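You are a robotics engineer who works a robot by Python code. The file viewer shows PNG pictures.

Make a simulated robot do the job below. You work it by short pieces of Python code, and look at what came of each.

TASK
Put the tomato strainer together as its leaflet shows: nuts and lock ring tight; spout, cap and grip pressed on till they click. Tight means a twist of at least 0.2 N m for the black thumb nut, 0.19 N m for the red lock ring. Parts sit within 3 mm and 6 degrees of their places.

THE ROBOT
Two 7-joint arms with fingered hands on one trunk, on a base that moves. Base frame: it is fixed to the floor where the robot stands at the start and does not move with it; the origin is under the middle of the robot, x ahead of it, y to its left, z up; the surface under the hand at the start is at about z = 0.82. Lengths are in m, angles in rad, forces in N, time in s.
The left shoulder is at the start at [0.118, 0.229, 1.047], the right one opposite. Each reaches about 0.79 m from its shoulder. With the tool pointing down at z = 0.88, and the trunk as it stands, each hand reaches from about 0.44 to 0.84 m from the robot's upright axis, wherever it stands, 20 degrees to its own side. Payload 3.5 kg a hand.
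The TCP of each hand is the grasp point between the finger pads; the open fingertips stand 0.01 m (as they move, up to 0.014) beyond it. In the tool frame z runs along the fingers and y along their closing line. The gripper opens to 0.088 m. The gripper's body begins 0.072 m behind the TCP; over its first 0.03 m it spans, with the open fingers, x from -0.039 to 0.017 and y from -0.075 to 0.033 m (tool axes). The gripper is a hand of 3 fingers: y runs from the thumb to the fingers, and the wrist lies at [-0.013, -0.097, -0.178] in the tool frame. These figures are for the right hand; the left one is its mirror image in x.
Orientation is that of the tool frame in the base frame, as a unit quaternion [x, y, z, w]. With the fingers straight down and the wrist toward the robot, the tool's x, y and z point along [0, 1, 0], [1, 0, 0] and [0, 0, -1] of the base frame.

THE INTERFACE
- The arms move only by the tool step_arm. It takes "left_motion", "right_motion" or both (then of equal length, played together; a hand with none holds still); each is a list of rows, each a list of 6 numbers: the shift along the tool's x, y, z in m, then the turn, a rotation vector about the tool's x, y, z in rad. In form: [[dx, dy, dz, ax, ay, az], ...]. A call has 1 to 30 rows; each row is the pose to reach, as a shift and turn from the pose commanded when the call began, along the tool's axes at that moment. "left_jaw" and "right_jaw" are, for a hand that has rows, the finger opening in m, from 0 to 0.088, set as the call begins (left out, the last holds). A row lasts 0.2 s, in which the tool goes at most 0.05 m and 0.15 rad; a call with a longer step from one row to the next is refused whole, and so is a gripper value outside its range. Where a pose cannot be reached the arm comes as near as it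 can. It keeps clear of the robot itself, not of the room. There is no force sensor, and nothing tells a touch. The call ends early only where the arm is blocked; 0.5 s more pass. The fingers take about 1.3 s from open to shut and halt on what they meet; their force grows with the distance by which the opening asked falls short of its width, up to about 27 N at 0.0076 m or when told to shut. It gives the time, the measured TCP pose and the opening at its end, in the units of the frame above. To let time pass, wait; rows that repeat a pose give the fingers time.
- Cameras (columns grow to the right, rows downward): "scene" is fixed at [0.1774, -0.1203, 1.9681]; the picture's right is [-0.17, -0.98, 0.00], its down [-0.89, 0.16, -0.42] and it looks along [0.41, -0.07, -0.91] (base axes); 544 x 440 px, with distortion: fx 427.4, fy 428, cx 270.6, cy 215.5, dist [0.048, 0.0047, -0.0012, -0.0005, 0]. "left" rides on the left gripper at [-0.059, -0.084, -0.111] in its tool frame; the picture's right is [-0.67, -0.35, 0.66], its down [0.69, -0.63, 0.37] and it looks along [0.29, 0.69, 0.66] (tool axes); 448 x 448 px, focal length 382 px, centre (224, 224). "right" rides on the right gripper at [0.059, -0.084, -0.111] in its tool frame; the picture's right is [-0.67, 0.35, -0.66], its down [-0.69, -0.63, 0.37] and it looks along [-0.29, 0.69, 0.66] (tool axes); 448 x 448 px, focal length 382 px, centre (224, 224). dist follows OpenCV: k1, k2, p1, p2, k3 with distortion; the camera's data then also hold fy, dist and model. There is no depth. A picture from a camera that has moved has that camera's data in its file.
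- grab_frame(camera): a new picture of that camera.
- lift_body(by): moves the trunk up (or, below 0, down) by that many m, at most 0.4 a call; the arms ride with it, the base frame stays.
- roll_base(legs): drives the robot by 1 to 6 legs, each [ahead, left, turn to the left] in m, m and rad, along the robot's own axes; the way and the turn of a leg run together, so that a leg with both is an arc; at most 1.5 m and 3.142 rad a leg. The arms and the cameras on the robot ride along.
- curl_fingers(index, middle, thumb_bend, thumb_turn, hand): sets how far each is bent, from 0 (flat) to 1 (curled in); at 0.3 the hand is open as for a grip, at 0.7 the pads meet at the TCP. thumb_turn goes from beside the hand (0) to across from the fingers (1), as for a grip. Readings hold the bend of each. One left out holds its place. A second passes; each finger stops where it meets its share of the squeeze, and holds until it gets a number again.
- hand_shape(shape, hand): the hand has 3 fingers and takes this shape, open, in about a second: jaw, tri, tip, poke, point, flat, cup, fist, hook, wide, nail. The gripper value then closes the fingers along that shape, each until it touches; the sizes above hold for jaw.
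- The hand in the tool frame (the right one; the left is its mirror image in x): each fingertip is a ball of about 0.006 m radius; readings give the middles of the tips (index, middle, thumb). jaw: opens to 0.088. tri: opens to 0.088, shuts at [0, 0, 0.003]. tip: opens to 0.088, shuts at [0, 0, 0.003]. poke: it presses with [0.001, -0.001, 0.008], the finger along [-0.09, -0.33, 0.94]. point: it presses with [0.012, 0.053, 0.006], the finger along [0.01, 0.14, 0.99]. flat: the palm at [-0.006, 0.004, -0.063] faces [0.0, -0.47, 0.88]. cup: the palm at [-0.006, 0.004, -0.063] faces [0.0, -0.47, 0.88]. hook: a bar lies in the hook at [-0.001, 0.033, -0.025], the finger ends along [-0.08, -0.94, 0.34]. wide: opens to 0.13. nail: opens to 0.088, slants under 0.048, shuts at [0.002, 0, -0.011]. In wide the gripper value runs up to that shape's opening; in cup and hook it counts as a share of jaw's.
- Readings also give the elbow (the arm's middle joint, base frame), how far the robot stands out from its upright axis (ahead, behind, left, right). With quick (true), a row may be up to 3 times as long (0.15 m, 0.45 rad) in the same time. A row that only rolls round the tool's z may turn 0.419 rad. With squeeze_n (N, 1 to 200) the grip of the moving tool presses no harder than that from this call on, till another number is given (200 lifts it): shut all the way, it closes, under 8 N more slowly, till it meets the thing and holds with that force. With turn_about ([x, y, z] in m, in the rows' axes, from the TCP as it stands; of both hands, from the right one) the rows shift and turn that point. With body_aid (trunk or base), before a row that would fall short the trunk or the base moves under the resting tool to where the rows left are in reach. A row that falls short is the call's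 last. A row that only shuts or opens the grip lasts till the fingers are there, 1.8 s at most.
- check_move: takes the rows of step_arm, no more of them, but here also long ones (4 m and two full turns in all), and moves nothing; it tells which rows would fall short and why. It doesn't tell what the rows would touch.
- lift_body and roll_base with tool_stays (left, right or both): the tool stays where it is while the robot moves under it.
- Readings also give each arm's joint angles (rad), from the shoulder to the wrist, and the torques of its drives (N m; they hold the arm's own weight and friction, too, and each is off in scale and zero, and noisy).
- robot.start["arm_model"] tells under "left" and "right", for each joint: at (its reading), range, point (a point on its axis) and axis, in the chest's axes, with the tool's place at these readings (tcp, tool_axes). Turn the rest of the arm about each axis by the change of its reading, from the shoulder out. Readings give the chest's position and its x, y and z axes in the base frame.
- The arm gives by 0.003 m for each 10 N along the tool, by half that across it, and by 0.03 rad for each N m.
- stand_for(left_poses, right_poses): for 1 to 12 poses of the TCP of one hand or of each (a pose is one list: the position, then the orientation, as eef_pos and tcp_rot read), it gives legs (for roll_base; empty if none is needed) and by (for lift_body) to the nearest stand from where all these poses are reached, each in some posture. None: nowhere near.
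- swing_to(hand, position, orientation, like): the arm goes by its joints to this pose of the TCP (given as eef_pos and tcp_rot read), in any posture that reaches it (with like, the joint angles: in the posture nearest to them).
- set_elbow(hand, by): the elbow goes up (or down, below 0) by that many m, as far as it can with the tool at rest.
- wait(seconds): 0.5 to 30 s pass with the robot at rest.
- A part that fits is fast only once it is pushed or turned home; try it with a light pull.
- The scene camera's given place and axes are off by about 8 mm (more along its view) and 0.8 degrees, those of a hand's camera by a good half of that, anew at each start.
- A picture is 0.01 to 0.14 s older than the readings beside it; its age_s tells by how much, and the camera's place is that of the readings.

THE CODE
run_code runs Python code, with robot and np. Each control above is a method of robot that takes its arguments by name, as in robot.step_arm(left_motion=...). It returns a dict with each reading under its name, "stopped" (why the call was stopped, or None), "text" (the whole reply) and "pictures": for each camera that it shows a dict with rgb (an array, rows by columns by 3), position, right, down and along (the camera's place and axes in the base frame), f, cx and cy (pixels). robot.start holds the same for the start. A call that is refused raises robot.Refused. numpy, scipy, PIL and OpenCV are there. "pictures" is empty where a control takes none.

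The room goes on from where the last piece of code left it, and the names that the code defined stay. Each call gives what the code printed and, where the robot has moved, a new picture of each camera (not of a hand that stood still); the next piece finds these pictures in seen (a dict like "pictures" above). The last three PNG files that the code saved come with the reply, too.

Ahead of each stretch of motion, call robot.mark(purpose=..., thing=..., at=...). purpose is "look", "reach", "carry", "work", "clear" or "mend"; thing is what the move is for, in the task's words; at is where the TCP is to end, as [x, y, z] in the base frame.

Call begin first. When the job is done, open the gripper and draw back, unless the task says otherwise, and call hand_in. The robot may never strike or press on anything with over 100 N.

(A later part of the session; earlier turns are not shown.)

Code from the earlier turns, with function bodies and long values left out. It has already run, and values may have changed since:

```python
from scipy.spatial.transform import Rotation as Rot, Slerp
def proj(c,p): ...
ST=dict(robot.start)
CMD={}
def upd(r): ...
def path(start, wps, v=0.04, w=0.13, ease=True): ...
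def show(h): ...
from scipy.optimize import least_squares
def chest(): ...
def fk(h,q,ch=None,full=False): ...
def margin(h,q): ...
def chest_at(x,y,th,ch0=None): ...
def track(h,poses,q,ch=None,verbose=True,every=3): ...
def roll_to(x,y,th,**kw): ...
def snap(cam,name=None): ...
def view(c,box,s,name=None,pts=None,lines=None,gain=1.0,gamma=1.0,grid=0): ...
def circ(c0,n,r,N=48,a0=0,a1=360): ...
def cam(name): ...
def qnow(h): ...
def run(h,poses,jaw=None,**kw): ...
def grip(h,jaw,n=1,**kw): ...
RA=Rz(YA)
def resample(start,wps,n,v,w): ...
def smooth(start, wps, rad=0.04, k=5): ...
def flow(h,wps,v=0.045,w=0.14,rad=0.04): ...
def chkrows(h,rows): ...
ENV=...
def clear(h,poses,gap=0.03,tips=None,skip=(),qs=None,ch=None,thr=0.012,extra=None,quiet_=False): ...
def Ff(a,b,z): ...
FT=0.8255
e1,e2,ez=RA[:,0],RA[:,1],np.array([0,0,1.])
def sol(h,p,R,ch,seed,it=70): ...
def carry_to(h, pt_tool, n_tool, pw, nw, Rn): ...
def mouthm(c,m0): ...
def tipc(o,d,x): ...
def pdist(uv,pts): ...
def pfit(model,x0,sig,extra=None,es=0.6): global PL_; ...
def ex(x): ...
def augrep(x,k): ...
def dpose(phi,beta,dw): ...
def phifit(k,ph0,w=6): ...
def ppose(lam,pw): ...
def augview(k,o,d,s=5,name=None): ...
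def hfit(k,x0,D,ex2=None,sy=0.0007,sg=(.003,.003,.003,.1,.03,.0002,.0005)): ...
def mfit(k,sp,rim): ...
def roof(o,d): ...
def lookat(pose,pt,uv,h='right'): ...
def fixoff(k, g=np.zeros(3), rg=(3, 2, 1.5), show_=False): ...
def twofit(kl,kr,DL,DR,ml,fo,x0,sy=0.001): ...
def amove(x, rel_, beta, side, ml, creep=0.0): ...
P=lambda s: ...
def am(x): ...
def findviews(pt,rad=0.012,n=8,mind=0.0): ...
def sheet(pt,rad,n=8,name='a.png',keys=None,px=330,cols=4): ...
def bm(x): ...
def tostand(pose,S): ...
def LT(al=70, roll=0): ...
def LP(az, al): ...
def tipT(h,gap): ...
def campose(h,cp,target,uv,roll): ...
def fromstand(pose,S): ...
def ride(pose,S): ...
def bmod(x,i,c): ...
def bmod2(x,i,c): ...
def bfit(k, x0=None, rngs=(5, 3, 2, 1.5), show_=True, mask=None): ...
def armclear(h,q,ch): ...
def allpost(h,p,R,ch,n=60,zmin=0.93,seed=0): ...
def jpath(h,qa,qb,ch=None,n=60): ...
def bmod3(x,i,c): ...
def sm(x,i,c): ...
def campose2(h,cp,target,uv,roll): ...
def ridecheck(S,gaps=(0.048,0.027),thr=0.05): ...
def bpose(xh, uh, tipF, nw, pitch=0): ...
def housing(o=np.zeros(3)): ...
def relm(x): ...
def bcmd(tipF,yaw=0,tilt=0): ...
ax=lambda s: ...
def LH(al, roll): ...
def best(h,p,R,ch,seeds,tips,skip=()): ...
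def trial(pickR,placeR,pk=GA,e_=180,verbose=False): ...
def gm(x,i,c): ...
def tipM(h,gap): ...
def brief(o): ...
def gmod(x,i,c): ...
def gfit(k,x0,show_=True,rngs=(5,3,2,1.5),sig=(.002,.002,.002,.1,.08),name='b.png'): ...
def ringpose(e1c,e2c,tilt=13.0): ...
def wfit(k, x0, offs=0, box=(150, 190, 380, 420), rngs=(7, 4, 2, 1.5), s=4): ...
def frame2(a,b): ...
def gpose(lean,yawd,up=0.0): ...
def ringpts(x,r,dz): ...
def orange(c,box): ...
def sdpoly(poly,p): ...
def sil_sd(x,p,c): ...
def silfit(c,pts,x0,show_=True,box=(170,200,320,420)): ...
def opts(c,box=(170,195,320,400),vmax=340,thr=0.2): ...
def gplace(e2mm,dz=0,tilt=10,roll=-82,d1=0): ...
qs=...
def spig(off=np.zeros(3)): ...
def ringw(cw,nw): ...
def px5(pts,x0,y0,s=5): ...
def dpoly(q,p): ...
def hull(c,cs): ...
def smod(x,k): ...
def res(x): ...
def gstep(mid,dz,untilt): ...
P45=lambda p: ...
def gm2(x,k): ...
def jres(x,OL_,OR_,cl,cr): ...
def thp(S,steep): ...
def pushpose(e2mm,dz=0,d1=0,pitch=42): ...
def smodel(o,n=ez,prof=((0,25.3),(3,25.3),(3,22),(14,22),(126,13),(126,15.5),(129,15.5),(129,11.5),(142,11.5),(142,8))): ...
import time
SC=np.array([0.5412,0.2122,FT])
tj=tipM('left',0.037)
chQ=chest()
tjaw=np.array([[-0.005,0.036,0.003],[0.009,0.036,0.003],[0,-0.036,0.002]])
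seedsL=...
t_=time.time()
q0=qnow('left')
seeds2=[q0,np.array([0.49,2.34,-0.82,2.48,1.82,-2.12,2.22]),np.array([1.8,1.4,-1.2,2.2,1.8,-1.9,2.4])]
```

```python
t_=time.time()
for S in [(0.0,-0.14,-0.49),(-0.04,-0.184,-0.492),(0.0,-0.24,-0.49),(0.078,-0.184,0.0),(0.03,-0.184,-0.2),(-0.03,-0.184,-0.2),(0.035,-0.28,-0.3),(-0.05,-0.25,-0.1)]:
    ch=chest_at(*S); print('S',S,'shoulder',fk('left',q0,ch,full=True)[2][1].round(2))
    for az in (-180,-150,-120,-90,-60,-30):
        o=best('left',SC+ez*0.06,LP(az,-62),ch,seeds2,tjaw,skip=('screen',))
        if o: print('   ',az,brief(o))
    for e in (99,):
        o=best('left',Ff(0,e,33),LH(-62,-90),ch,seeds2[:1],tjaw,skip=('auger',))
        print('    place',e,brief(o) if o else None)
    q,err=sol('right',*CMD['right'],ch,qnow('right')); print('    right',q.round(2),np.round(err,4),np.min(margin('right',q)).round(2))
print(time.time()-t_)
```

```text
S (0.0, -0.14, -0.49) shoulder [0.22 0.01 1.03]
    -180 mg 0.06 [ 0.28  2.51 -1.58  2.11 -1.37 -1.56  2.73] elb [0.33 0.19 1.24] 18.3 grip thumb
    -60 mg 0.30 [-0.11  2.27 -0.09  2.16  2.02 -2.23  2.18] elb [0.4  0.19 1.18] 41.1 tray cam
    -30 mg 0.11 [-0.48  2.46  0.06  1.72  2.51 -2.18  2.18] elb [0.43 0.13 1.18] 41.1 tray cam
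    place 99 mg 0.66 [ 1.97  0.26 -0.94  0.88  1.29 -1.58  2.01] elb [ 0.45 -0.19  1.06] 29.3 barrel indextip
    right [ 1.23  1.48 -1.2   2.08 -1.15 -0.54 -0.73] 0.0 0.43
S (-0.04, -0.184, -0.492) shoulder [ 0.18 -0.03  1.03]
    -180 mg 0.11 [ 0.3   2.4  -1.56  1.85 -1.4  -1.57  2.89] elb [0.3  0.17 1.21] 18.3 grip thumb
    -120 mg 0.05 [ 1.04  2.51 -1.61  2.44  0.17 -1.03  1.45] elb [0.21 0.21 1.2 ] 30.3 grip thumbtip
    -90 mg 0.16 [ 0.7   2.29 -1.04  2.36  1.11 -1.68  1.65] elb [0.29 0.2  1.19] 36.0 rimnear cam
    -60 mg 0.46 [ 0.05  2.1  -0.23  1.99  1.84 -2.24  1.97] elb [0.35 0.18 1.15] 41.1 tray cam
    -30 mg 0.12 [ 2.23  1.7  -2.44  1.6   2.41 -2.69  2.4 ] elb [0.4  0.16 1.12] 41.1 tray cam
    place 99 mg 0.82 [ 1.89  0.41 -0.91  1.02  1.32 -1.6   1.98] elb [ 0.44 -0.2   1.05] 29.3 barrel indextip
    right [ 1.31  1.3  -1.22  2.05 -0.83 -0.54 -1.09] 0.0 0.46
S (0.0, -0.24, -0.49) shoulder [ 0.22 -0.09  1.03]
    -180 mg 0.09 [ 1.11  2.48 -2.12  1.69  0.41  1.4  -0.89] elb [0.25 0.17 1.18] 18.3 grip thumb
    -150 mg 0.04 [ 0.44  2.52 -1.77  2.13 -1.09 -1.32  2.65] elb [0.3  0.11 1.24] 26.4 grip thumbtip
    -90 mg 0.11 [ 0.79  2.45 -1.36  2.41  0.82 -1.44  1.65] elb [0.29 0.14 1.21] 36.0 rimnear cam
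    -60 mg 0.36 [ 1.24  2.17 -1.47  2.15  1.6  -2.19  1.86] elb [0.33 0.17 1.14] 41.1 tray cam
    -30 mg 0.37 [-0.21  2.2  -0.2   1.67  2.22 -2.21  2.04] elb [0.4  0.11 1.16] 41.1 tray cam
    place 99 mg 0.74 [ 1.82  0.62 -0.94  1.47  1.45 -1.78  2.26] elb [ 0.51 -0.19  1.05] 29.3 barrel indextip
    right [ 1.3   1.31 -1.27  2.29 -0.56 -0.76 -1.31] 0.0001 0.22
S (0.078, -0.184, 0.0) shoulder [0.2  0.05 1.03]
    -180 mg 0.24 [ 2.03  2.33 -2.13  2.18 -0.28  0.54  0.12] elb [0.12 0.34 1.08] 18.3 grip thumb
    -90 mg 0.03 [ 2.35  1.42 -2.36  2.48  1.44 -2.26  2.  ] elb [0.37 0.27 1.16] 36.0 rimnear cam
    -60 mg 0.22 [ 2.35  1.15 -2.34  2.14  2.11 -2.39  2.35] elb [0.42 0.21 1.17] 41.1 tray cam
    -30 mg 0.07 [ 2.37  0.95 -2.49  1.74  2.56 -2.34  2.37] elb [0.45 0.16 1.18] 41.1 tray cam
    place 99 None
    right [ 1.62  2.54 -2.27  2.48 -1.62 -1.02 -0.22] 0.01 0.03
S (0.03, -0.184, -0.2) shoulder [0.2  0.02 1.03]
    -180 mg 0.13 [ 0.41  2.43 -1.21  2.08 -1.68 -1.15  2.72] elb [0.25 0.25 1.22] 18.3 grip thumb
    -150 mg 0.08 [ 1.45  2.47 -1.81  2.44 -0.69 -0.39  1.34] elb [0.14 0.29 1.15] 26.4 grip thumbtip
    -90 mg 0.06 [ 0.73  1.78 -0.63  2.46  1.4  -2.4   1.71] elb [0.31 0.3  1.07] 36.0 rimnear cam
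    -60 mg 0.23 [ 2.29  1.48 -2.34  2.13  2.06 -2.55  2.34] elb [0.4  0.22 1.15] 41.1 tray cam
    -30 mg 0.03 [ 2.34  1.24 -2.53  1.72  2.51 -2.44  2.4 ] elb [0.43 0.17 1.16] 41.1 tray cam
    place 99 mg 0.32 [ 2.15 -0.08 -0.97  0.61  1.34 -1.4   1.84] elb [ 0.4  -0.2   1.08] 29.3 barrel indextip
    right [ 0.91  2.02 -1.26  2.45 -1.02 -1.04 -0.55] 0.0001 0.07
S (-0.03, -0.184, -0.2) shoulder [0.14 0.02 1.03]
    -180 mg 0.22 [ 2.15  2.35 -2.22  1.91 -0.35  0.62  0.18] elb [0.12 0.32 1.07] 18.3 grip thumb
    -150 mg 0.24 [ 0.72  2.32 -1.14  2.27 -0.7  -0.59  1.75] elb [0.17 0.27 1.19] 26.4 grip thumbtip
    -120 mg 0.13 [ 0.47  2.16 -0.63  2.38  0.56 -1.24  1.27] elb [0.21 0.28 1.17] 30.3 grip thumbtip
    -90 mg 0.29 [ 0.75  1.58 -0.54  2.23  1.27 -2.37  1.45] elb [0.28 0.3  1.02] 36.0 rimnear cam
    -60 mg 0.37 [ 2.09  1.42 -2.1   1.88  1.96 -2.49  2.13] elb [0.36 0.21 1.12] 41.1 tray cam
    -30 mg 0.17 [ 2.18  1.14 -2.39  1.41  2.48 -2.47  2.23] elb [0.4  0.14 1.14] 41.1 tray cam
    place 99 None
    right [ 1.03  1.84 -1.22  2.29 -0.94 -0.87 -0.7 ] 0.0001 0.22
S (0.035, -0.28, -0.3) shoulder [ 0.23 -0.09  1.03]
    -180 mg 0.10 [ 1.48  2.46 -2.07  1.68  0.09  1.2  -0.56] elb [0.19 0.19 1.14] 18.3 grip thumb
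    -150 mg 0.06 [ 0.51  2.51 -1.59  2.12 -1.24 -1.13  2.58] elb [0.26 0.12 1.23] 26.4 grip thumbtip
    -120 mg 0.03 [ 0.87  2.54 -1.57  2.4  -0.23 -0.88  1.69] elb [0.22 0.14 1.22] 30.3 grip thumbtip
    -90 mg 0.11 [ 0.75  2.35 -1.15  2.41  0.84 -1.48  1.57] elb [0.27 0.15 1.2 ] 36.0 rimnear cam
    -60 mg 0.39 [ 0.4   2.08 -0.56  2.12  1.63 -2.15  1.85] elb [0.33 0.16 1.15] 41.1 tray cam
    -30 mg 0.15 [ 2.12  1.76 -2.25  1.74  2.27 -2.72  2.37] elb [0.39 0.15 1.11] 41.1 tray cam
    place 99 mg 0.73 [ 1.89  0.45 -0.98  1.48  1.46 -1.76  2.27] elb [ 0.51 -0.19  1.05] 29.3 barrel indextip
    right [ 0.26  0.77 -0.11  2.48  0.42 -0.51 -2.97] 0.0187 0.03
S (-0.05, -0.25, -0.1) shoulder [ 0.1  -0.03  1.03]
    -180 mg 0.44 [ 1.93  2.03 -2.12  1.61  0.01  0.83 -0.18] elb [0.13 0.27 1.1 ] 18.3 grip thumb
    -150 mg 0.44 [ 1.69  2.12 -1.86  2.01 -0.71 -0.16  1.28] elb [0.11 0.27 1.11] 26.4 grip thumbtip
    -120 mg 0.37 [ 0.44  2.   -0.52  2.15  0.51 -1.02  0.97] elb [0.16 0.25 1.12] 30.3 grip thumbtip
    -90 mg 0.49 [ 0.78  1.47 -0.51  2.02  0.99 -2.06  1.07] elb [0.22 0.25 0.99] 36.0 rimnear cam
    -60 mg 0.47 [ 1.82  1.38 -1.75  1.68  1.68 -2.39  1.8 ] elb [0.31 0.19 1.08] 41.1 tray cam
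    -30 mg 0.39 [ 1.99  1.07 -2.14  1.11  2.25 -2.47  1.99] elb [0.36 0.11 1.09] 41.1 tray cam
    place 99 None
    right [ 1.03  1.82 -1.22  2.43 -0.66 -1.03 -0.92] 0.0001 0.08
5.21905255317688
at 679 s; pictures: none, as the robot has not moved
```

```python
t_=time.time()
for S in [(0.0,-0.23,-0.49),(-0.02,-0.22,-0.5)]:
    ch=chest_at(*S); print('S',S)
    for az in (-75,-60,-50):
        o=best('left',SC+ez*0.06,LP(az,-62),ch,seeds2+[np.array([1.24,2.17,-1.47,2.15,1.6,-2.19,1.86])],tjaw,skip=('screen',))
        if o: print('   screen',az,brief(o))
    for nm,p,al in (('ring',np.array([0.7596,0.105,0.836]),-45),('spout',np.array([0.837,0.109,0.85]),-30)):
      for az in (-150,-120,-90):
        o=best('left',p,LP(az,al),ch,seeds2,tjaw,skip=(nm,))
        if o: print('   ',nm,az,brief(o))
    for e,al in ((99,-62),(240,-62),(45,-45),(45,-85),(190,-30)):
        o=best('left',Ff(0,e,33),LH(al,-90),ch,seeds2[:1],tjaw,skip=('auger',))
        print('    place',e,al,brief(o) if o else None)
    q,err=sol('right',*CMD['right'],ch,qnow('right')); print('    right',q.round(2),np.round(err,4),np.min(margin('right',q)).round(2),fk('right',q,ch,full=True)[2][3].round(2))
    clear('right',[CMD['right']],tips=tipT('right',0.024),qs=[q],ch=ch,thr=0.06)
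print(time.time()-t_)
```

```text
S (0.0, -0.23, -0.49)
   screen -75 mg 0.20 [ 0.71  2.33 -1.12  2.31  1.29 -1.76  1.76] elb [0.32 0.15 1.19] 29.9 rimnear cam
   screen -60 mg 0.35 [ 1.24  2.15 -1.46  2.17  1.64 -2.25  1.91] elb [0.34 0.18 1.14] 41.1 tray cam
   screen -50 mg 0.48 [ 0.97  2.08 -1.17  2.03  1.89 -2.37  2.05] elb [0.36 0.17 1.14] 41.1 tray cam
    ring -150 mg 0.52 [ 1.07  2.05 -1.42  1.65  0.33  0.03  0.62] elb [0.37 0.17 1.12] 14.0 post01 thumb
    ring -120 mg 0.61 [ 1.21  1.96 -1.39  1.78  0.81 -0.78  0.85] elb [0.39 0.16 1.11] 14.0 post01 thumbtip
    ring -90 mg 0.90 [ 0.7   1.63 -0.56  1.62  1.12 -1.64  1.14] elb [0.43 0.15 1.03] 4.2 spout middle
    spout -150 mg 0.57 [ 0.74  1.59 -0.47  0.92  2.29 -0.95 -1.09] elb [0.43 0.14 1.02] 27.2 ring thumbtip
    spout -120 mg 0.90 [ 0.82  1.66 -0.65  1.19  1.56 -0.83 -0.01] elb [0.43 0.15 1.04] 13.3 ring thumbtip
    spout -90 mg 1.10 [ 0.95  1.45 -0.52  1.13  1.19 -1.4   0.73] elb [0.46 0.11 1.  ] 5.7 ring thumbtip
    place 99 -62 mg 0.76 [ 1.83  0.59 -0.94  1.42  1.43 -1.77  2.24] elb [ 0.5  -0.19  1.05] 29.3 barrel indextip
    place 240 -62 mg 0.63 [ 1.68  1.04 -0.88  1.88  1.59 -1.76  2.26] elb [ 0.52 -0.05  1.05] 85.9 cup middletip
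    place 45 -45 mg 0.76 [ 1.69  0.45 -0.79  1.4   1.09 -1.53  2.24] elb [ 0.49 -0.21  1.  ] 4.4 collar indextip
    place 45 -85 mg 0.52 [ 2.14  0.13 -1.04  0.56  1.51 -1.87  1.84] elb [ 0.4  -0.32  1.1 ] 4.5 collar indextip
    place 190 -30 mg 0.54 [ 1.27  0.85 -0.54  1.97  1.05 -1.36  2.31] elb [ 0.51 -0.05  0.93] 42.2 rimnear upper
    right [ 1.29  1.33 -1.25  2.27 -0.6  -0.73 -1.27] 0.0 0.24 [ 0.04 -0.79  1.  ]
clear: [(-1.7, 'rightwall', 0, 'upper'), (55.6, 'plate', 0, 'index'), (58.5, 'table', 0, 'wrist')]
S (-0.02, -0.22, -0.5)
   screen -75 mg 0.26 [ 0.68  2.28 -1.05  2.26  1.34 -1.8   1.74] elb [0.32 0.16 1.19] 29.9 rimnear cam
   screen -60 mg 0.41 [ 1.23  2.1  -1.41  2.1   1.67 -2.28  1.91] elb [0.34 0.18 1.13] 41.1 tray cam
   screen -50 mg 0.43 [ 0.24  2.13 -0.52  1.93  1.91 -2.19  1.97] elb [0.36 0.15 1.16] 41.1 tray cam
    ring -150 mg 0.56 [ 0.72  2.01 -1.06  1.57  0.02  0.05  0.97] elb [0.36 0.17 1.12] 14.0 post01 thumb
    ring -120 mg 0.67 [ 0.56  1.89 -0.7   1.68  0.9  -0.8   0.77] elb [0.38 0.17 1.09] 14.0 post01 thumbtip
    ring -90 mg 0.99 [ 0.75  1.55 -0.54  1.53  1.09 -1.67  1.07] elb [0.42 0.14 1.01] 4.2 spout middle
    spout -150 mg 0.61 [ 0.89  1.52 -0.53  0.79  2.25 -1.01 -1.11] elb [0.43 0.13 1.01] 27.2 ring thumbtip
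    spout -120 mg 0.99 [ 0.89  1.57 -0.61  1.08  1.54 -0.9  -0.06] elb [0.43 0.14 1.02] 13.3 ring thumbtip
    spout -90 mg 0.99 [ 1.39  1.52 -1.25  1.02  1.36 -1.18  0.75] elb [0.46 0.1  1.05] 5.7 ring thumbtip
    place 99 -62 mg 0.85 [ 1.83  0.57 -0.93  1.32  1.4  -1.72  2.15] elb [ 0.48 -0.19  1.05] 29.3 barrel indextip
    place 240 -62 mg 0.72 [ 1.67  1.02 -0.86  1.8   1.56 -1.73  2.19] elb [ 0.51 -0.05  1.05] 85.9 cup middletip
    place 45 -45 mg 0.83 [ 1.71  0.45 -0.8   1.29  1.08 -1.45  2.17] elb [ 0.47 -0.21  1.  ] 4.4 collar indextip
    place 45 -85 None
    place 190 -30 mg 0.63 [ 1.3   0.86 -0.56  1.89  1.05 -1.29  2.25] elb [ 0.49 -0.05  0.94] 47.2 rimnear upper
    right [ 1.31  1.28 -1.24  2.18 -0.63 -0.66 -1.26] 0.0 0.33 [ 0.03 -0.78  0.99]
clear: [(9.1, 'rightwall', 0, 'upper'), (55.6, 'plate', 0, 'index'), (58.5, 'table', 0, 'wrist')]
1.2375950813293457
at 679 s; pictures: none, as the robot has not moved
```

```python
h='left'
p,R=CMD[h]
robot.mark(purpose='clear',thing='orange gasket',at=list(Ff(0,290,130)))
r=robot.hand_shape(shape='jaw',hand='left'); upd(r); print(ST['left_fingertips'])
tjo=np.array(ST['left_fingertips'])
GS=(SC+ez*0.058-LP(-60,-62)@np.array([0.001,0,0.001]),LP(-60,-62))
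Rm=Slerp([0,1],Rot.from_matrix([R,GS[1]]))
W1=(p+e2*0.035+ez*0.045,Rm(0.08).as_matrix()); W2=(Ff(40,300,110),Rm(0.42).as_matrix())
ps=flow(h,[W1,W2],v=0.045,w=0.13)
qs=np.array(track(h,ps,qnow(h),verbose=False)); print(len(ps),qs[-1].round(2))
clear(h,ps,tips=tjo,qs=qs,thr=0.02)
S3=(-0.025,-0.195,-0.492); ch3=chest_at(*S3)
q,err=sol('right',*CMD['right'],ch3,qnow('right')); clear('right',[CMD['right']],tips=tipT('right',0.024),qs=[q],ch=ch3,thr=0.06)
if chkrows(h,ps):
    r=run(h,ps,0.07); show(h); print(r['stopped'])
    snap('right','242r'); view(cam('242r'),(40,60,220,240),4,'a.png')
```

```text
[[-0.0051, 0.0489, 0.002], [0.0097, 0.0492, 0.004], [0.0001, -0.0499, 0.0015]]
Traceback (most recent call last):
  File "code442", line 10, in <module>
    qs=np.array(track(h,ps,qnow(h),verbose=False)); print(len(ps),qs[-1].round(2))
ValueError: setting an array element with a sequence. The requested array has an inhomogeneous shape after 2 dimensions. The detected shape was (2, 8) + inhomogeneous part.
at 680 s; pictures: scene, left
```

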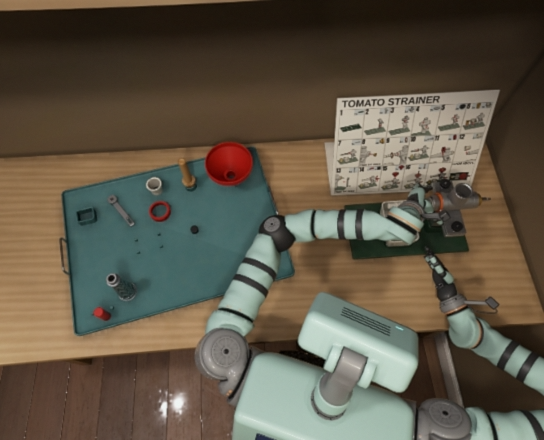

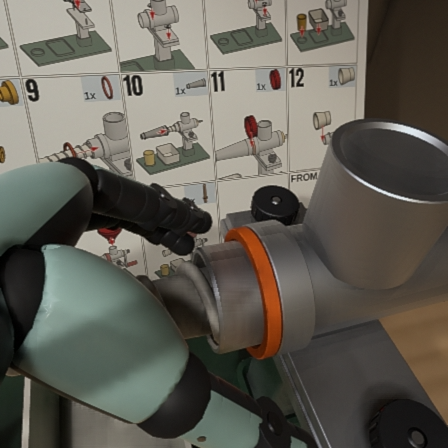

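```python
def trk(h,ps,q=None,ch=None):
    tr=track(h,ps,qnow(h) if q is None else q,ch=ch,verbose=False); qs=np.array(tr[0])
    errs=[np.linalg.norm(fk(h,qq,ch)[0]-pp[0]) for qq,pp in zip(qs,ps)]
    print('trk n',len(ps),'maxerr %.1f'%(max(errs)*1e3),'min margin %.2f'%min(np.min(margin(h,qq)) for qq in qs),'max dq %.2f'%(np.abs(np.diff(qs,axis=0)).max() if len(qs)>1 else 0),'end',qs[-1].round(2))
    return qs
qs=trk(h,ps)
clear(h,ps,tips=tjo,qs=qs,thr=0.02)
S3=(-0.025,-0.195,-0.492); ch3=chest_at(*S3)
q,err=sol('right',*CMD['right'],ch3,qnow('right')); clear('right',[CMD['right']],tips=tipT('right',0.024),qs=[q],ch=ch3,thr=0.06)
W2r=(W2[0]+np.array([S3[0]-0.0784,S3[1]+0.1845,0]),W2[1])
PRE=(GS[0]-GS[1][:,2]*0.055+ez*0.01,GS[1])
ps3=smooth(W2r,[(PRE[0]-GS[1][:,2]*0.06+ez*0.03,Rm(0.9).as_matrix()),PRE]); ps3=resample(W2r,ps3,14,0.05,0.15) if False else path(W2r,[PRE,GS],v=0.04)
q3=trk(h,ps3,qs[-1],ch3); clear(h,ps3,tips=tjo,qs=q3,ch=ch3,thr=0.03)
print(chkrows(h,ps))
```

```text
trk n 8 maxerr 0.0 min margin 0.34 max dq 0.22 end [ 2.42  0.86 -1.56  1.39  2.45 -2.16  2.43]
clear: [(14.8, 'barrel', 0, 'middletip'), (17.3, 'auger', 0, 'middletip')]
clear: [(31.0, 'rightwall', 0, 'upper'), (55.6, 'plate', 0, 'index'), (58.5, 'table', 0, 'wrist')]
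trk n 17 maxerr 0.1 min margin 0.02 max dq 0.29 end [ 1.87  2.02 -1.97  2.1   1.79 -2.54  2.07]
clear: [(20.9, 'screen', 16, 'indextip')]
left 8 rows: every row is in reach
True
at 680 s; pictures: scene
```

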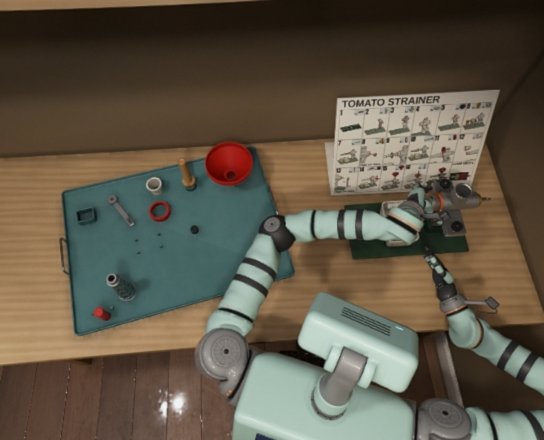

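```python
print(q3.round(2)[::2])
for f2,fm,xm in ((0.3,0.62,0.62),(0.2,0.55,0.62),(0.2,0.5,0.58)):
    W2=(Ff(40,330,90),Rm(f2).as_matrix()); W2r=(W2[0]+np.array([S3[0]-0.0784,S3[1]+0.1845,0]),W2[1])
    ps=flow(h,[W1,W2],v=0.045,w=0.13); qs=trk(h,ps)
    ps3=path(W2r,[(np.array([xm,-0.02,0.96]),Rm(fm).as_matrix()),PRE,GS],v=0.04)
    q3=trk(h,ps3,qs[-1],ch3); clear(h,ps3,tips=tjo,qs=q3,ch=ch3,thr=0.03)
print(q3.round(2)[::2])
```

```text
[[ 2.45  0.9  -1.63  1.44  2.48 -2.15  2.42]
 [ 2.54  1.05 -1.81  1.62  2.56 -2.18  2.39]
 [ 2.6   1.18 -1.97  1.77  2.59 -2.24  2.37]
 [ 2.65  1.31 -2.12  1.9   2.57 -2.33  2.37]
 [ 2.68  1.44 -2.27  1.99  2.52 -2.45  2.37]
 [ 2.68  1.59 -2.4   2.05  2.45 -2.6   2.39]
 [ 2.64  1.76 -2.48  2.06  2.35 -2.79  2.41]
 [ 2.3   1.91 -2.27  2.03  2.1  -2.83  2.28]
 [ 1.87  2.02 -1.97  2.1   1.79 -2.54  2.07]]
trk n 8 maxerr 0.0 min margin 0.32 max dq 0.22 end [ 2.21  1.11 -1.32  1.74  2.19 -1.98  2.48]
trk n 18 maxerr 0.1 min margin 0.03 max dq 0.24 end [ 1.63  2.01 -1.74  2.1   1.8  -2.5   2.06]
clear: [(20.9, 'screen', 17, 'indextip')]
trk n 8 maxerr 0.0 min margin 0.31 max dq 0.21 end [ 2.02  1.19 -1.1   1.89  2.   -1.86  2.49]
trk n 19 maxerr 0.1 min margin 0.02 max dq 0.25 end [ 1.51  2.01 -1.62  2.1   1.8  -2.48  2.06]
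clear: [(20.9, 'screen', 18, 'indextip')]
trk n 8 maxerr 0.0 min margin 0.31 max dq 0.21 end [ 2.02  1.19 -1.1   1.89  2.   -1.86  2.49]
trk n 19 maxerr 0.6 min margin 0.02 max dq 0.26 end [ 1.49  2.01 -1.61  2.1   1.8  -2.48  2.06]
clear: [(20.9, 'screen', 18, 'indextip')]
[[ 2.04  1.25 -1.15  1.92  2.04 -1.85  2.46]
 [ 2.07  1.45 -1.24  2.01  2.14 -1.88  2.36]
 [ 2.07  1.62 -1.31  2.07  2.19 -1.93  2.24]
 [ 2.02  1.79 -1.35  2.1   2.2  -1.99  2.11]
 [ 1.93  1.93 -1.35  2.1   2.15 -2.01  1.95]
 [ 1.85  1.94 -1.35  2.09  2.17 -2.23  1.99]
 [ 1.76  1.93 -1.37  2.09  2.19 -2.47  2.08]
 [ 1.65  1.93 -1.41  2.08  2.2  -2.69  2.19]
 [ 1.71  1.92 -1.66  2.05  2.14 -2.84  2.28]
 [ 1.49  2.01 -1.61  2.1   1.8  -2.48  2.06]]
at 680 s; pictures: none, as the robot has not moved
```

```python
h='left'
GS=(SC+ez*0.058-LP(-70,-62)@np.array([0.001,0,0.001]),LP(-70,-62))
Rm=Slerp([0,1],Rot.from_matrix([R,GS[1]]))
W1=(p+e2*0.035+ez*0.045,Rm(0.06).as_matrix())
W2=(Ff(50,330,90),Rm(0.25).as_matrix()); W2r=(W2[0]+np.array([S3[0]-0.0784,S3[1]+0.1845,0]),W2[1])
ps=flow(h,[W1,W2],v=0.045,w=0.13); qs=trk(h,ps); clear(h,ps,tips=tjo,qs=qs,thr=0.014)
PRE=(GS[0]-GS[1][:,2]*0.055+ez*0.01,GS[1])
ps3=path(W2r,[(np.array([0.6,-0.02,0.96]),Rm(0.55).as_matrix()),PRE,GS],v=0.04)
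q3=trk(h,ps3,qs[-1],ch3); clear(h,ps3,tips=tjo,qs=q3,ch=ch3,thr=0.03)
robot.mark(purpose='reach',thing='screen',at=list(GS[0]))
r=run(h,ps,0.07); show(h); print(r['stopped'])
r=roll_to(*S3,tool_stays='right'); print(ST['robot x, y, heading'],ST['stopped'],ST['right_elbow']); show('left'); show('right')
```

```text
trk n 8 maxerr 0.0 min margin 0.34 max dq 0.19 end [ 2.06  1.14 -1.15  1.8   2.05 -1.94  2.43]
clear: all > 14 mm ((np.float64(15.3), 'barrel', 0, 'middletip'))
trk n 18 maxerr 0.0 min margin 0.27 max dq 0.24 end [ 1.32  2.09 -1.48  2.22  1.55 -2.25  1.86]
clear: [(20.9, 'screen', 17, 'indextip')]
left t 683.1 pos [ 0.6591 -0.3481  1.0469] err [ 0.9711 -2.1952 -0.1   ] rot err [-0.1918  0.2167 -0.1651] gap 0.0724 
   q [1.901, 1.058, -0.878, 1.772, 2.072, -2.183, 2.52] tau [12.57, 4.13, 5.69, -1.19, -0.28, 0.01, 0.01]
None
base [-0.0166, -0.1905, -0.496] stands [0.639, 0.246, 0.459, 0.546] t 686.1
[-0.0166, -0.1905, -0.496] None [0.0193, -0.7538, 1.0127]
left t 686.1 pos [ 0.5575 -0.358   1.0455] err [0. 0. 0.] rot err [0. 0. 0.] gap 0.0724 
   q [1.89, 1.058, -0.876, 1.777, 2.063, -2.178, 2.519] tau [12.79, 3.88, 5.38, -1.17, -0.35, -0.03, -0.03]
right t 686.1 pos [ 0.4498 -0.5659  0.9797] err [0. 0. 0.] rot err [0. 0. 0.] gap 0.0242 
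   q [1.386, 1.337, -1.316, 2.133, -0.747, -0.641, -1.094] tau [7.89, 7.32, 4.8, 0.91, -0.46, -0.5, -0.04]
at 686 s; pictures: scene, left
```

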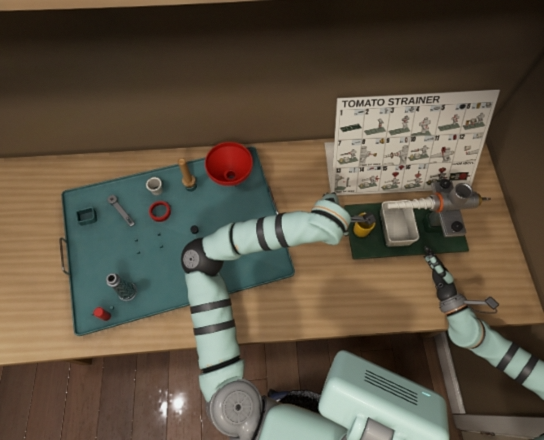

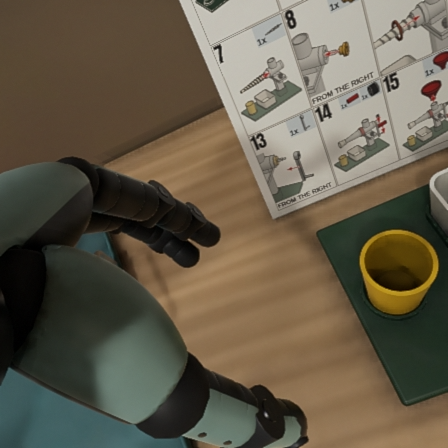

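```python
h='left'
ps=flow(h,[(np.array([0.6,-0.02,0.96]),Rm(0.58).as_matrix()),PRE],v=0.045,w=0.135,rad=0.1)
qs=trk(h,ps); clear(h,ps,tips=tjo,qs=qs,thr=0.03)
if chkrows(h,ps):
    r=run(h,ps,0.07); show(h); print(r['stopped'],ST['left_fingertips'])
    snap('left','243l'); c=cam('243l')
    prof=((0,25.5),(2.5,25.5),(2.5,22.5),(14,22.5),(114,13),(114,16),(117,16),(117,12),(130,12),(130,8.3))
    view(c,(0,0,448,448),2,'a.png',lines=[proj(c,l) for l in smodel(SC,prof=prof)]); view(c,(0,0,448,448),2,'b.png')
```

```text
trk n 15 maxerr 0.0 min margin 0.24 max dq 0.12 end [ 1.5   2.01 -1.44  2.21  1.89 -2.62  2.04]
clear: all > 30 mm ((np.float64(43.6), 'screen', 14, 'middletip'))
left 15 rows: every row is in reach
left t 690.2 pos [0.5588 0.1634 0.9199] err [ 0.5282 -1.8957  0.9925] rot err [-0.2098 -0.0216  0.0579] gap 0.0724 
   q [1.243, 2.009, -1.185, 2.192, 1.878, -2.567, 2.007] tau [5.29, 7.3, 5.0, -1.36, -0.37, -0.46, 0.02]
None [[-0.0056, 0.0406, 0.0038], [0.0087, 0.0405, 0.0041], [-0.0006, -0.0418, 0.0031]]
at 690 s; pictures: scene, left, a.png, b.png
```

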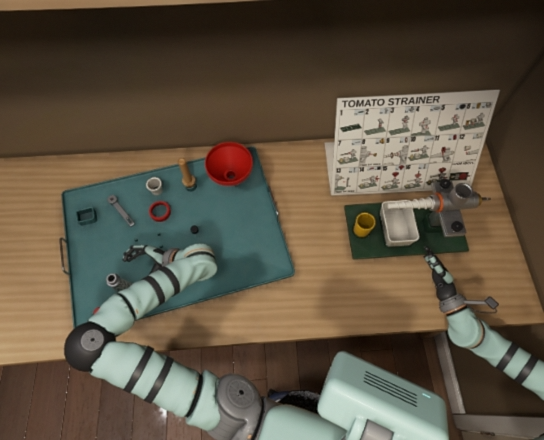

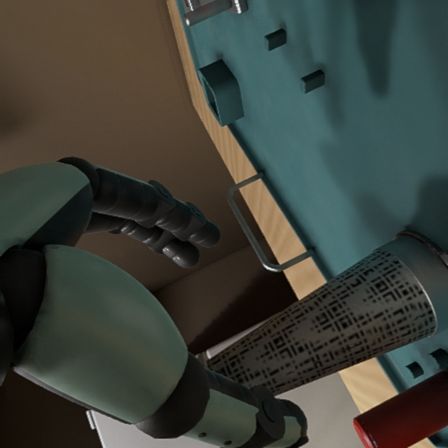

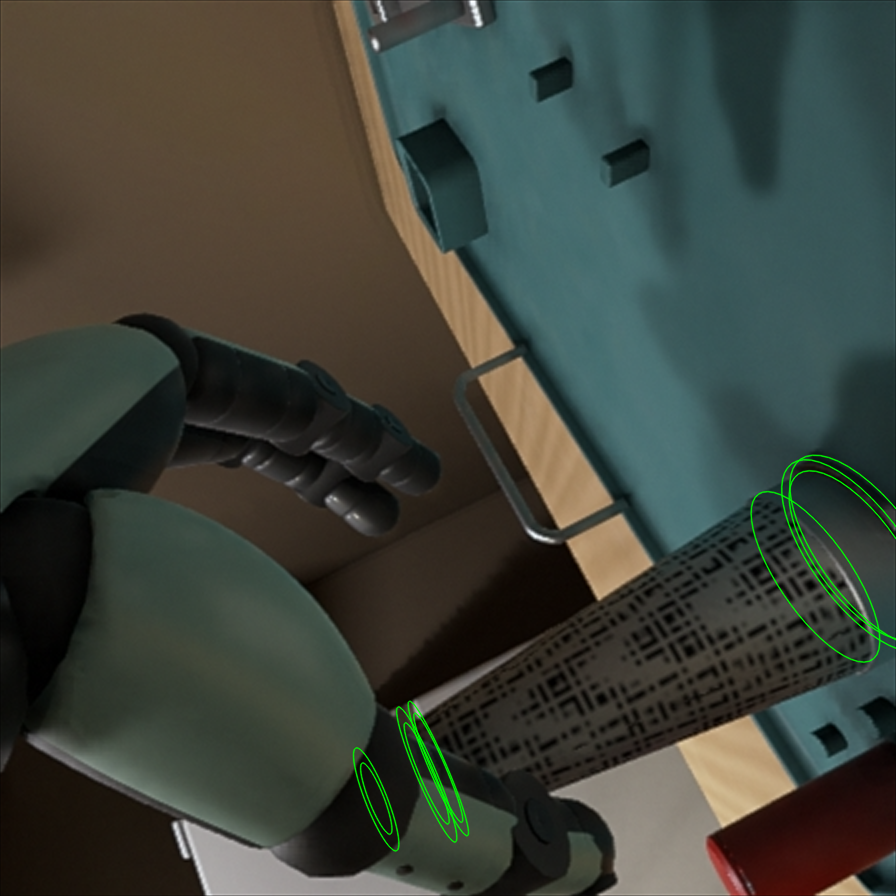

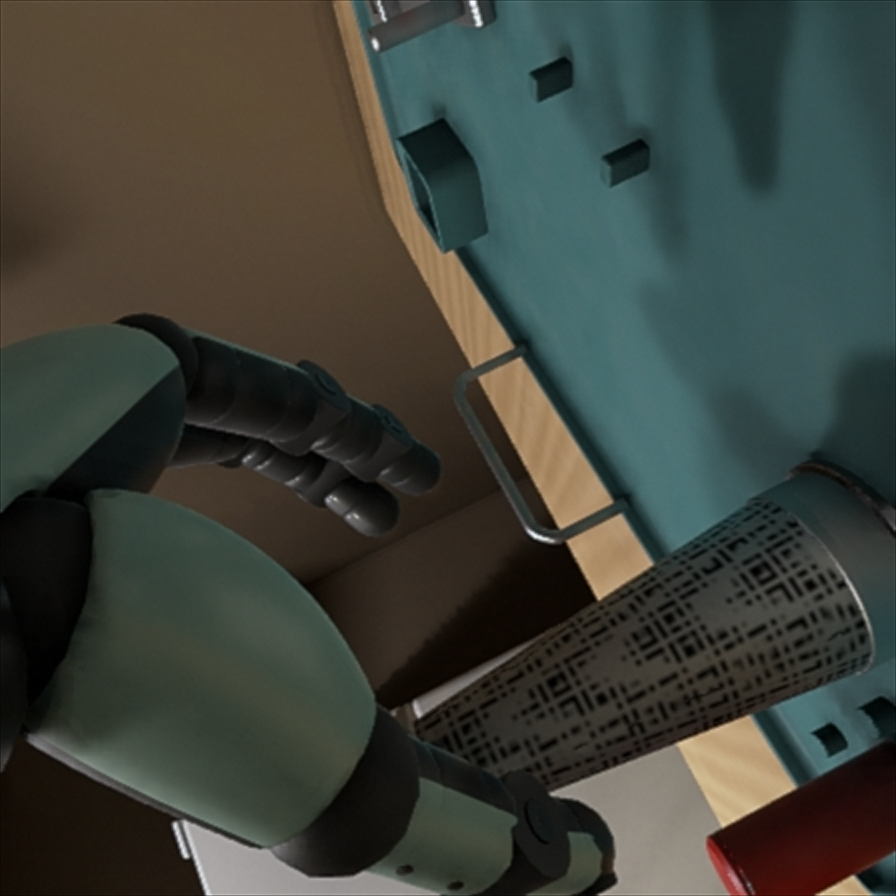

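```python
h='left'
c=cam('243l')
sp=px5([(420,718),(500,667),(596,602),(655,564),(750,503),(555,789),(680,743),(750,717),(860,673)],0,0,2); bd=px5([(790,517),(830,555),(860,600),(872,650)],0,0,2); fl=px5([(796,466),(820,459),(860,477),(895,507)],0,0,2)
def res(x):
    o=SC+np.array([x[0],x[1],0])/1e3
    a=hull(c,[circ(o+ez*x[2]/1e3,ez,x[3]/1e3,N=96),circ(o+ez*0.114,ez,x[4]/1e3,N=96)])
    return np.r_[dpoly(a,sp),dpoly(proj(c,circ(o+ez*x[2]/1e3,ez,(x[3]+0.3)/1e3,N=96)),bd),dpoly(hull(c,[circ(o,ez,.0255,N=96),circ(o+ez*.0025,ez,.0255,N=96)]),fl),x[0]/2,x[1]/2]
s=least_squares(res,np.array([0.1,0.1,15,22.5,13]),diff_step=1e-3); print(s.x.round(2),np.std(s.fun).round(2))
SC2=SC+np.array([s.x[0],s.x[1],0])/1e3
pT,RT=c['tool']; p,R=CMD[h]
tgt=(p+(SC2+ez*0.058-(pT+RT@np.array([0.001,0,0.001]))),R)
ps=path(CMD[h],[tgt],v=0.02)
r=run(h,ps,0.056); show(h)
r=grip(h,0.0,squeeze_n=20); print(ST['left_finger_gap'],ST['left_fingertips'])
snap('left','244l'); c=cam('244l')
prof=((0,25.5),(2.5,25.5),(2.5,22.5),(s.x[2],s.x[3]),(114,s.x[4]),(114,16),(117,16),(117,12),(130,12),(130,8.3))
view(c,(0,100,448,448),2.2,'a.png',lines=[proj(c,l) for l in smodel(SC2,prof=prof)],gain=1.4)
```

```text
[-1.32 -0.11 17.01 22.74 12.47] 0.54
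left t 691.6 pos [0.539  0.2105 0.8829] err [-0.8197 -2.2102  0.8012] rot err [-0.2098 -0.0216  0.0579] gap 0.0557 
   q [1.152, 2.114, -1.325, 2.227, 1.552, -2.203, 1.857] tau [3.99, 8.58, 4.64, -1.06, -0.33, -0.36, -0.02]
left t 693.1 pos [0.5389 0.2103 0.8831] err [-0.9197 -2.4102  1.0012] rot err [-0.2098 -0.0216  0.0579] gap 0.0304 
   q [1.152, 2.114, -1.325, 2.227, 1.553, -2.203, 1.857] tau [3.65, 8.48, 4.45, -1.27, -0.39, -0.42, 0.0]
tips [[-0.0044, 0.0201, 0.0031], [0.0093, 0.018, 0.0033], [0.0001, -0.0254, 0.0031]] bend [0.58, 0.59, 0.54, 1.0]
0.0304 [[-0.0044, 0.0201, 0.0031], [0.0093, 0.018, 0.0033], [0.0001, -0.0254, 0.0031]]
at 693 s; pictures: scene, left, a.png
```

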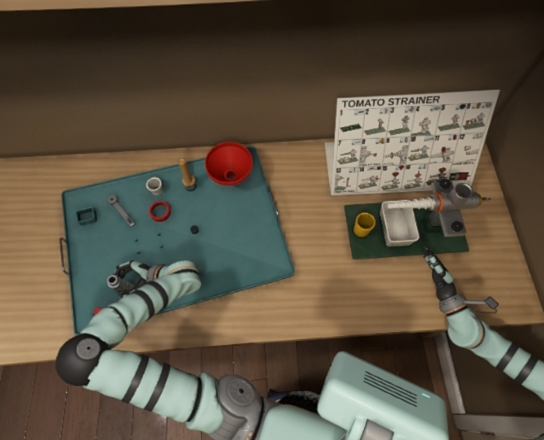

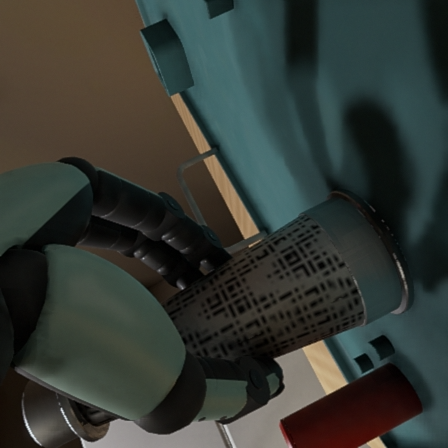

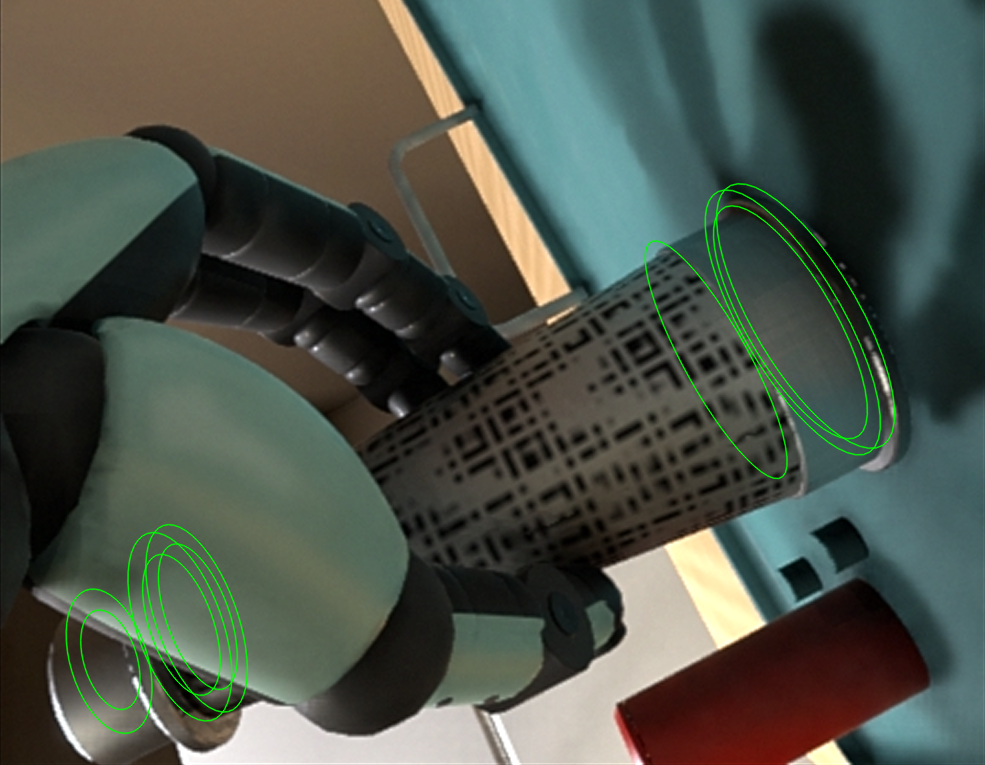

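```python
h='left'
def nvec(a,b): return np.array([np.sin(a)*np.cos(b),-np.sin(b),np.cos(a)*np.cos(b)])
SP_=dict(rf=25.5,hf=2.5,rb=22.8,hb=17.0,rc=22.5,rt=12.5,ht=114.,rbe=16.,hbe=117.,rtip=12.,H=130.)
def scirc(c,x,z,r,P=SP_):
    pT,RT=c['tool']; n=nvec(np.radians(x[3]),np.radians(x[4])); o=np.array(x[:3])/1e3
    return circ(pT+RT@(o-n*z/1e3),RT@n,r/1e3,N=96)
def scurves(c,x,P=SP_):
    C=lambda z,r:scirc(c,x,z,r)
    return dict(cone=hull(c,[C(P['hb'],P['rc']),C(P['ht'],P['rt'])]),band=hull(c,[C(P['hf'],P['rb']),C(P['hb'],P['rb'])]),btop=proj(c,C(P['hb'],P['rb'])),fl=hull(c,[C(0,P['rf']),C(P['hf'],P['rf'])]),tip=hull(c,[C(P['hbe'],P['rtip']),C(P['H'],P['rtip'])]),bead=hull(c,[C(P['ht'],P['rbe']),C(P['hbe'],P['rbe'])]))
def sfit(c,O,x0,free=(),box=(0,100,448,448),s_=2.2):
    def res(y):
        P=dict(SP_); P.update({k:v for k,v in zip(free,y[5:])}); K=scurves(c,y[:5],P)
        return np.r_[np.concatenate([dpoly(K[k],p_) for k,p_ in O.items()]),[(v-SP_[k])/1.0*0.5 for k,v in zip(free,y[5:])]]
    s=least_squares(res,np.r_[x0,[SP_[k] for k in free]],diff_step=1e-3,loss='soft_l1',f_scale=0.7)
    P=dict(SP_); P.update({k:v for k,v in zip(free,s.x[5:])})
    print('sfit',s.x.round(2),'rms',np.std(s.fun).round(2),'sd',(np.sqrt(np.diag(np.linalg.inv(s.jac.T@s.jac)))*0.5).round(2))
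    view(c,box,s_,'a.png',lines=list(scurves(c,s.x[:5],P).values()),pts=np.vstack(list(O.values())),gain=1.4)
    n=nvec(*np.radians(s.x[3:5])); o=s.x[:3]/1e3
    print('tips radial',[round(np.linalg.norm(np.cross(t-o,n))*1e3,1) for t in c['tips']],'height',[round(-(t-o)@n*1e3,1) for t in c['tips']])
    return s.x[:5],P
P22=lambda p:px5(p,0,100,2.2)
O=dict(cone=P22([(360,447),(430,400),(510,346),(580,303),(660,254),(612,564),(670,545),(730,521),(795,498)]),band=P22([(690,235),(715,220),(830,482),(858,468)]),btop=P22([(700,275),(750,340),(790,410),(805,470)]),fl=P22([(735,200),(790,215),(850,275),(895,350),(912,410),(900,458),(875,472)]),tip=P22([(52,645),(50,700),(80,750),(150,752)]),bead=P22([(190,750),(230,740)]))
xS,P=sfit(c,O,[-50,-3,28,-62,0.1],free=('H','ht','hbe','rt','hb'))
pT,RT=c['tool']; print(pT+RT@xS[:3]/1e3, RT@nvec(*np.radians(xS[3:5])))
```

```text
sfit [-50.59  -3.63  25.45 -62.08  -0.21 130.17 113.65 115.95  12.08  16.36] rms 0.89 sd [0.23 0.33 0.57 0.52 0.3  0.67 0.61 0.57 0.32 0.18]
tips radial [np.float64(24.0), np.float64(23.4), np.float64(21.9)] height [np.float64(51.2), np.float64(63.2), np.float64(55.3)]
[0.536  0.2076 0.8265] [ 0.0043 -0.0037 -1.    ]
at 693 s; pictures: a.png
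```

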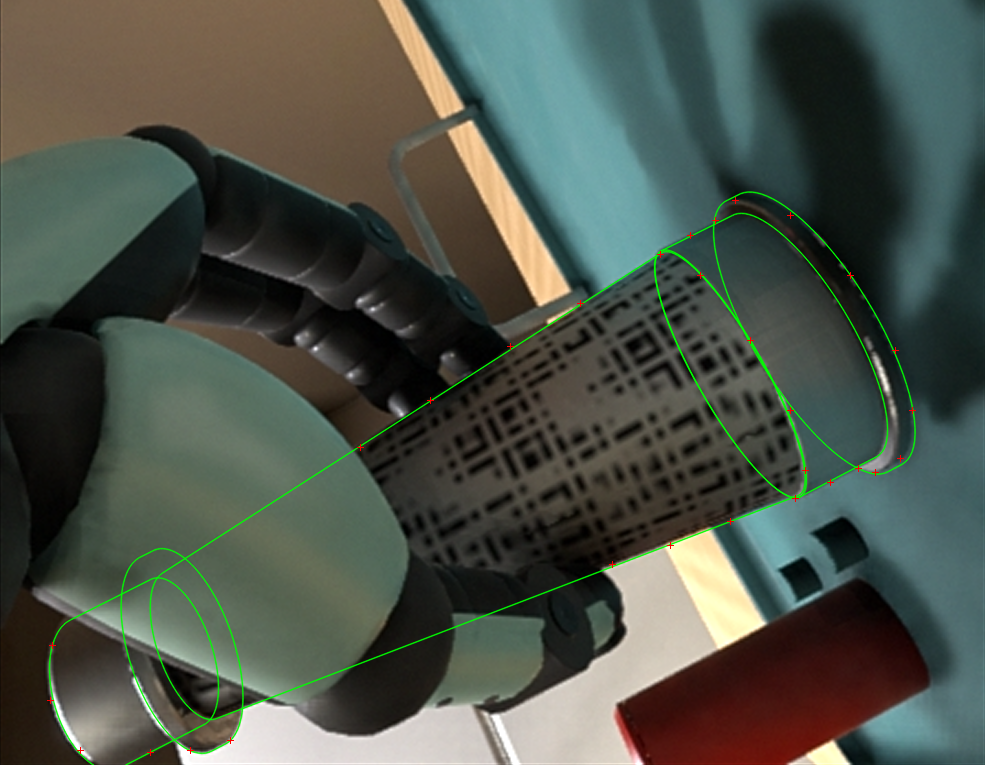

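```python
h='left'
SP_.update(H=130.,ht=114.,hbe=116.,rt=12.1,hb=16.5)
ENV.pop('screen',None)
def splace(e2mm,dz=0,d1=0,roll=-90,x=None):
    x=xS if x is None else x
    return carry_to(h,x[:3]/1e3,nvec(*np.radians(x[3:5])),Ff(d1,e2mm,33+dz),-e2,LH(-62,roll))
A0=splace(186,-0.5); p,R=CMD[h]
Rm=Slerp([0,1],Rot.from_matrix([R,A0[1]]))
wps=[(p+ez*0.06+np.array([0.005,-0.01,0]),R),(np.array([0.6,-0.02,1.0]),Rm(0.42).as_matrix()),(A0[0]+e2*0.06+ez*0.01,Rm(0.95).as_matrix()),A0]
ps=flow(h,wps,v=0.04,w=0.12,rad=0.05)
tj=np.array(ST['left_fingertips'])
qs=trk(h,ps+[splace(120),splace(80),splace(41.5)]); clear(h,ps,tips=tj,qs=qs[:len(ps)],thr=0.03)
print([round((pp+RR@xS[:3]/1e3)[2],3) for pp,RR in ps])
if chkrows(h,ps):
    robot.mark(purpose='carry',thing='screen',at=list(splace(41.5)[0]))
    r=run(h,ps,None); show(h); print(r['stopped'],ST['left_fingertips'])
    snap('left','245l'); snap('right','245r'); c=cam('245l')
    view(c,(0,100,448,448),2.2,'a.png',lines=list(scurves(c,xS).values()),gain=1.2); view(cam('245r'),(0,0,448,448),2,'b.png')
```

```text
trk n 22 maxerr 0.1 min margin 0.21 max dq 0.22 end [ 1.98  0.52 -1.15  1.13  1.46 -1.51  2.07]
clear: all > 30 mm ((np.float64(49.8), 'rimnear', 0, 'cam'))
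[np.float64(0.846), np.float64(0.88), np.float64(0.897), np.float64(0.908), np.float64(0.92), np.float64(0.932), np.float64(0.944), np.float64(0.954), np.float64(0.96), np.float64(0.964), np.float64(0.968), np.float64(0.972), np.float64(0.977), np.float64(0.981), np.float64(0.986), np.float64(0.991), np.float64(0.993), np.float64(0.991), np.float64(0.989)]
left 19 rows: every row is in reach
left t 697.9 pos [ 0.6025 -0.4283  0.992 ] err [-0.2287 -0.5434  3.7024] rot err [-0.1237 -0.1818  0.3268] gap 0.0264 
   q [1.6, 0.82, -0.677, 1.676, 1.491, -1.899, 2.142] tau [14.52, 5.12, 6.06, 0.65, -0.36, 0.11, -0.02]
None [[-0.0054, 0.0193, 0.0023], [0.0088, 0.0174, 0.0033], [0.0, -0.0226, 0.0019]]
at 698 s; pictures: scene, left, a.png, b.png
```

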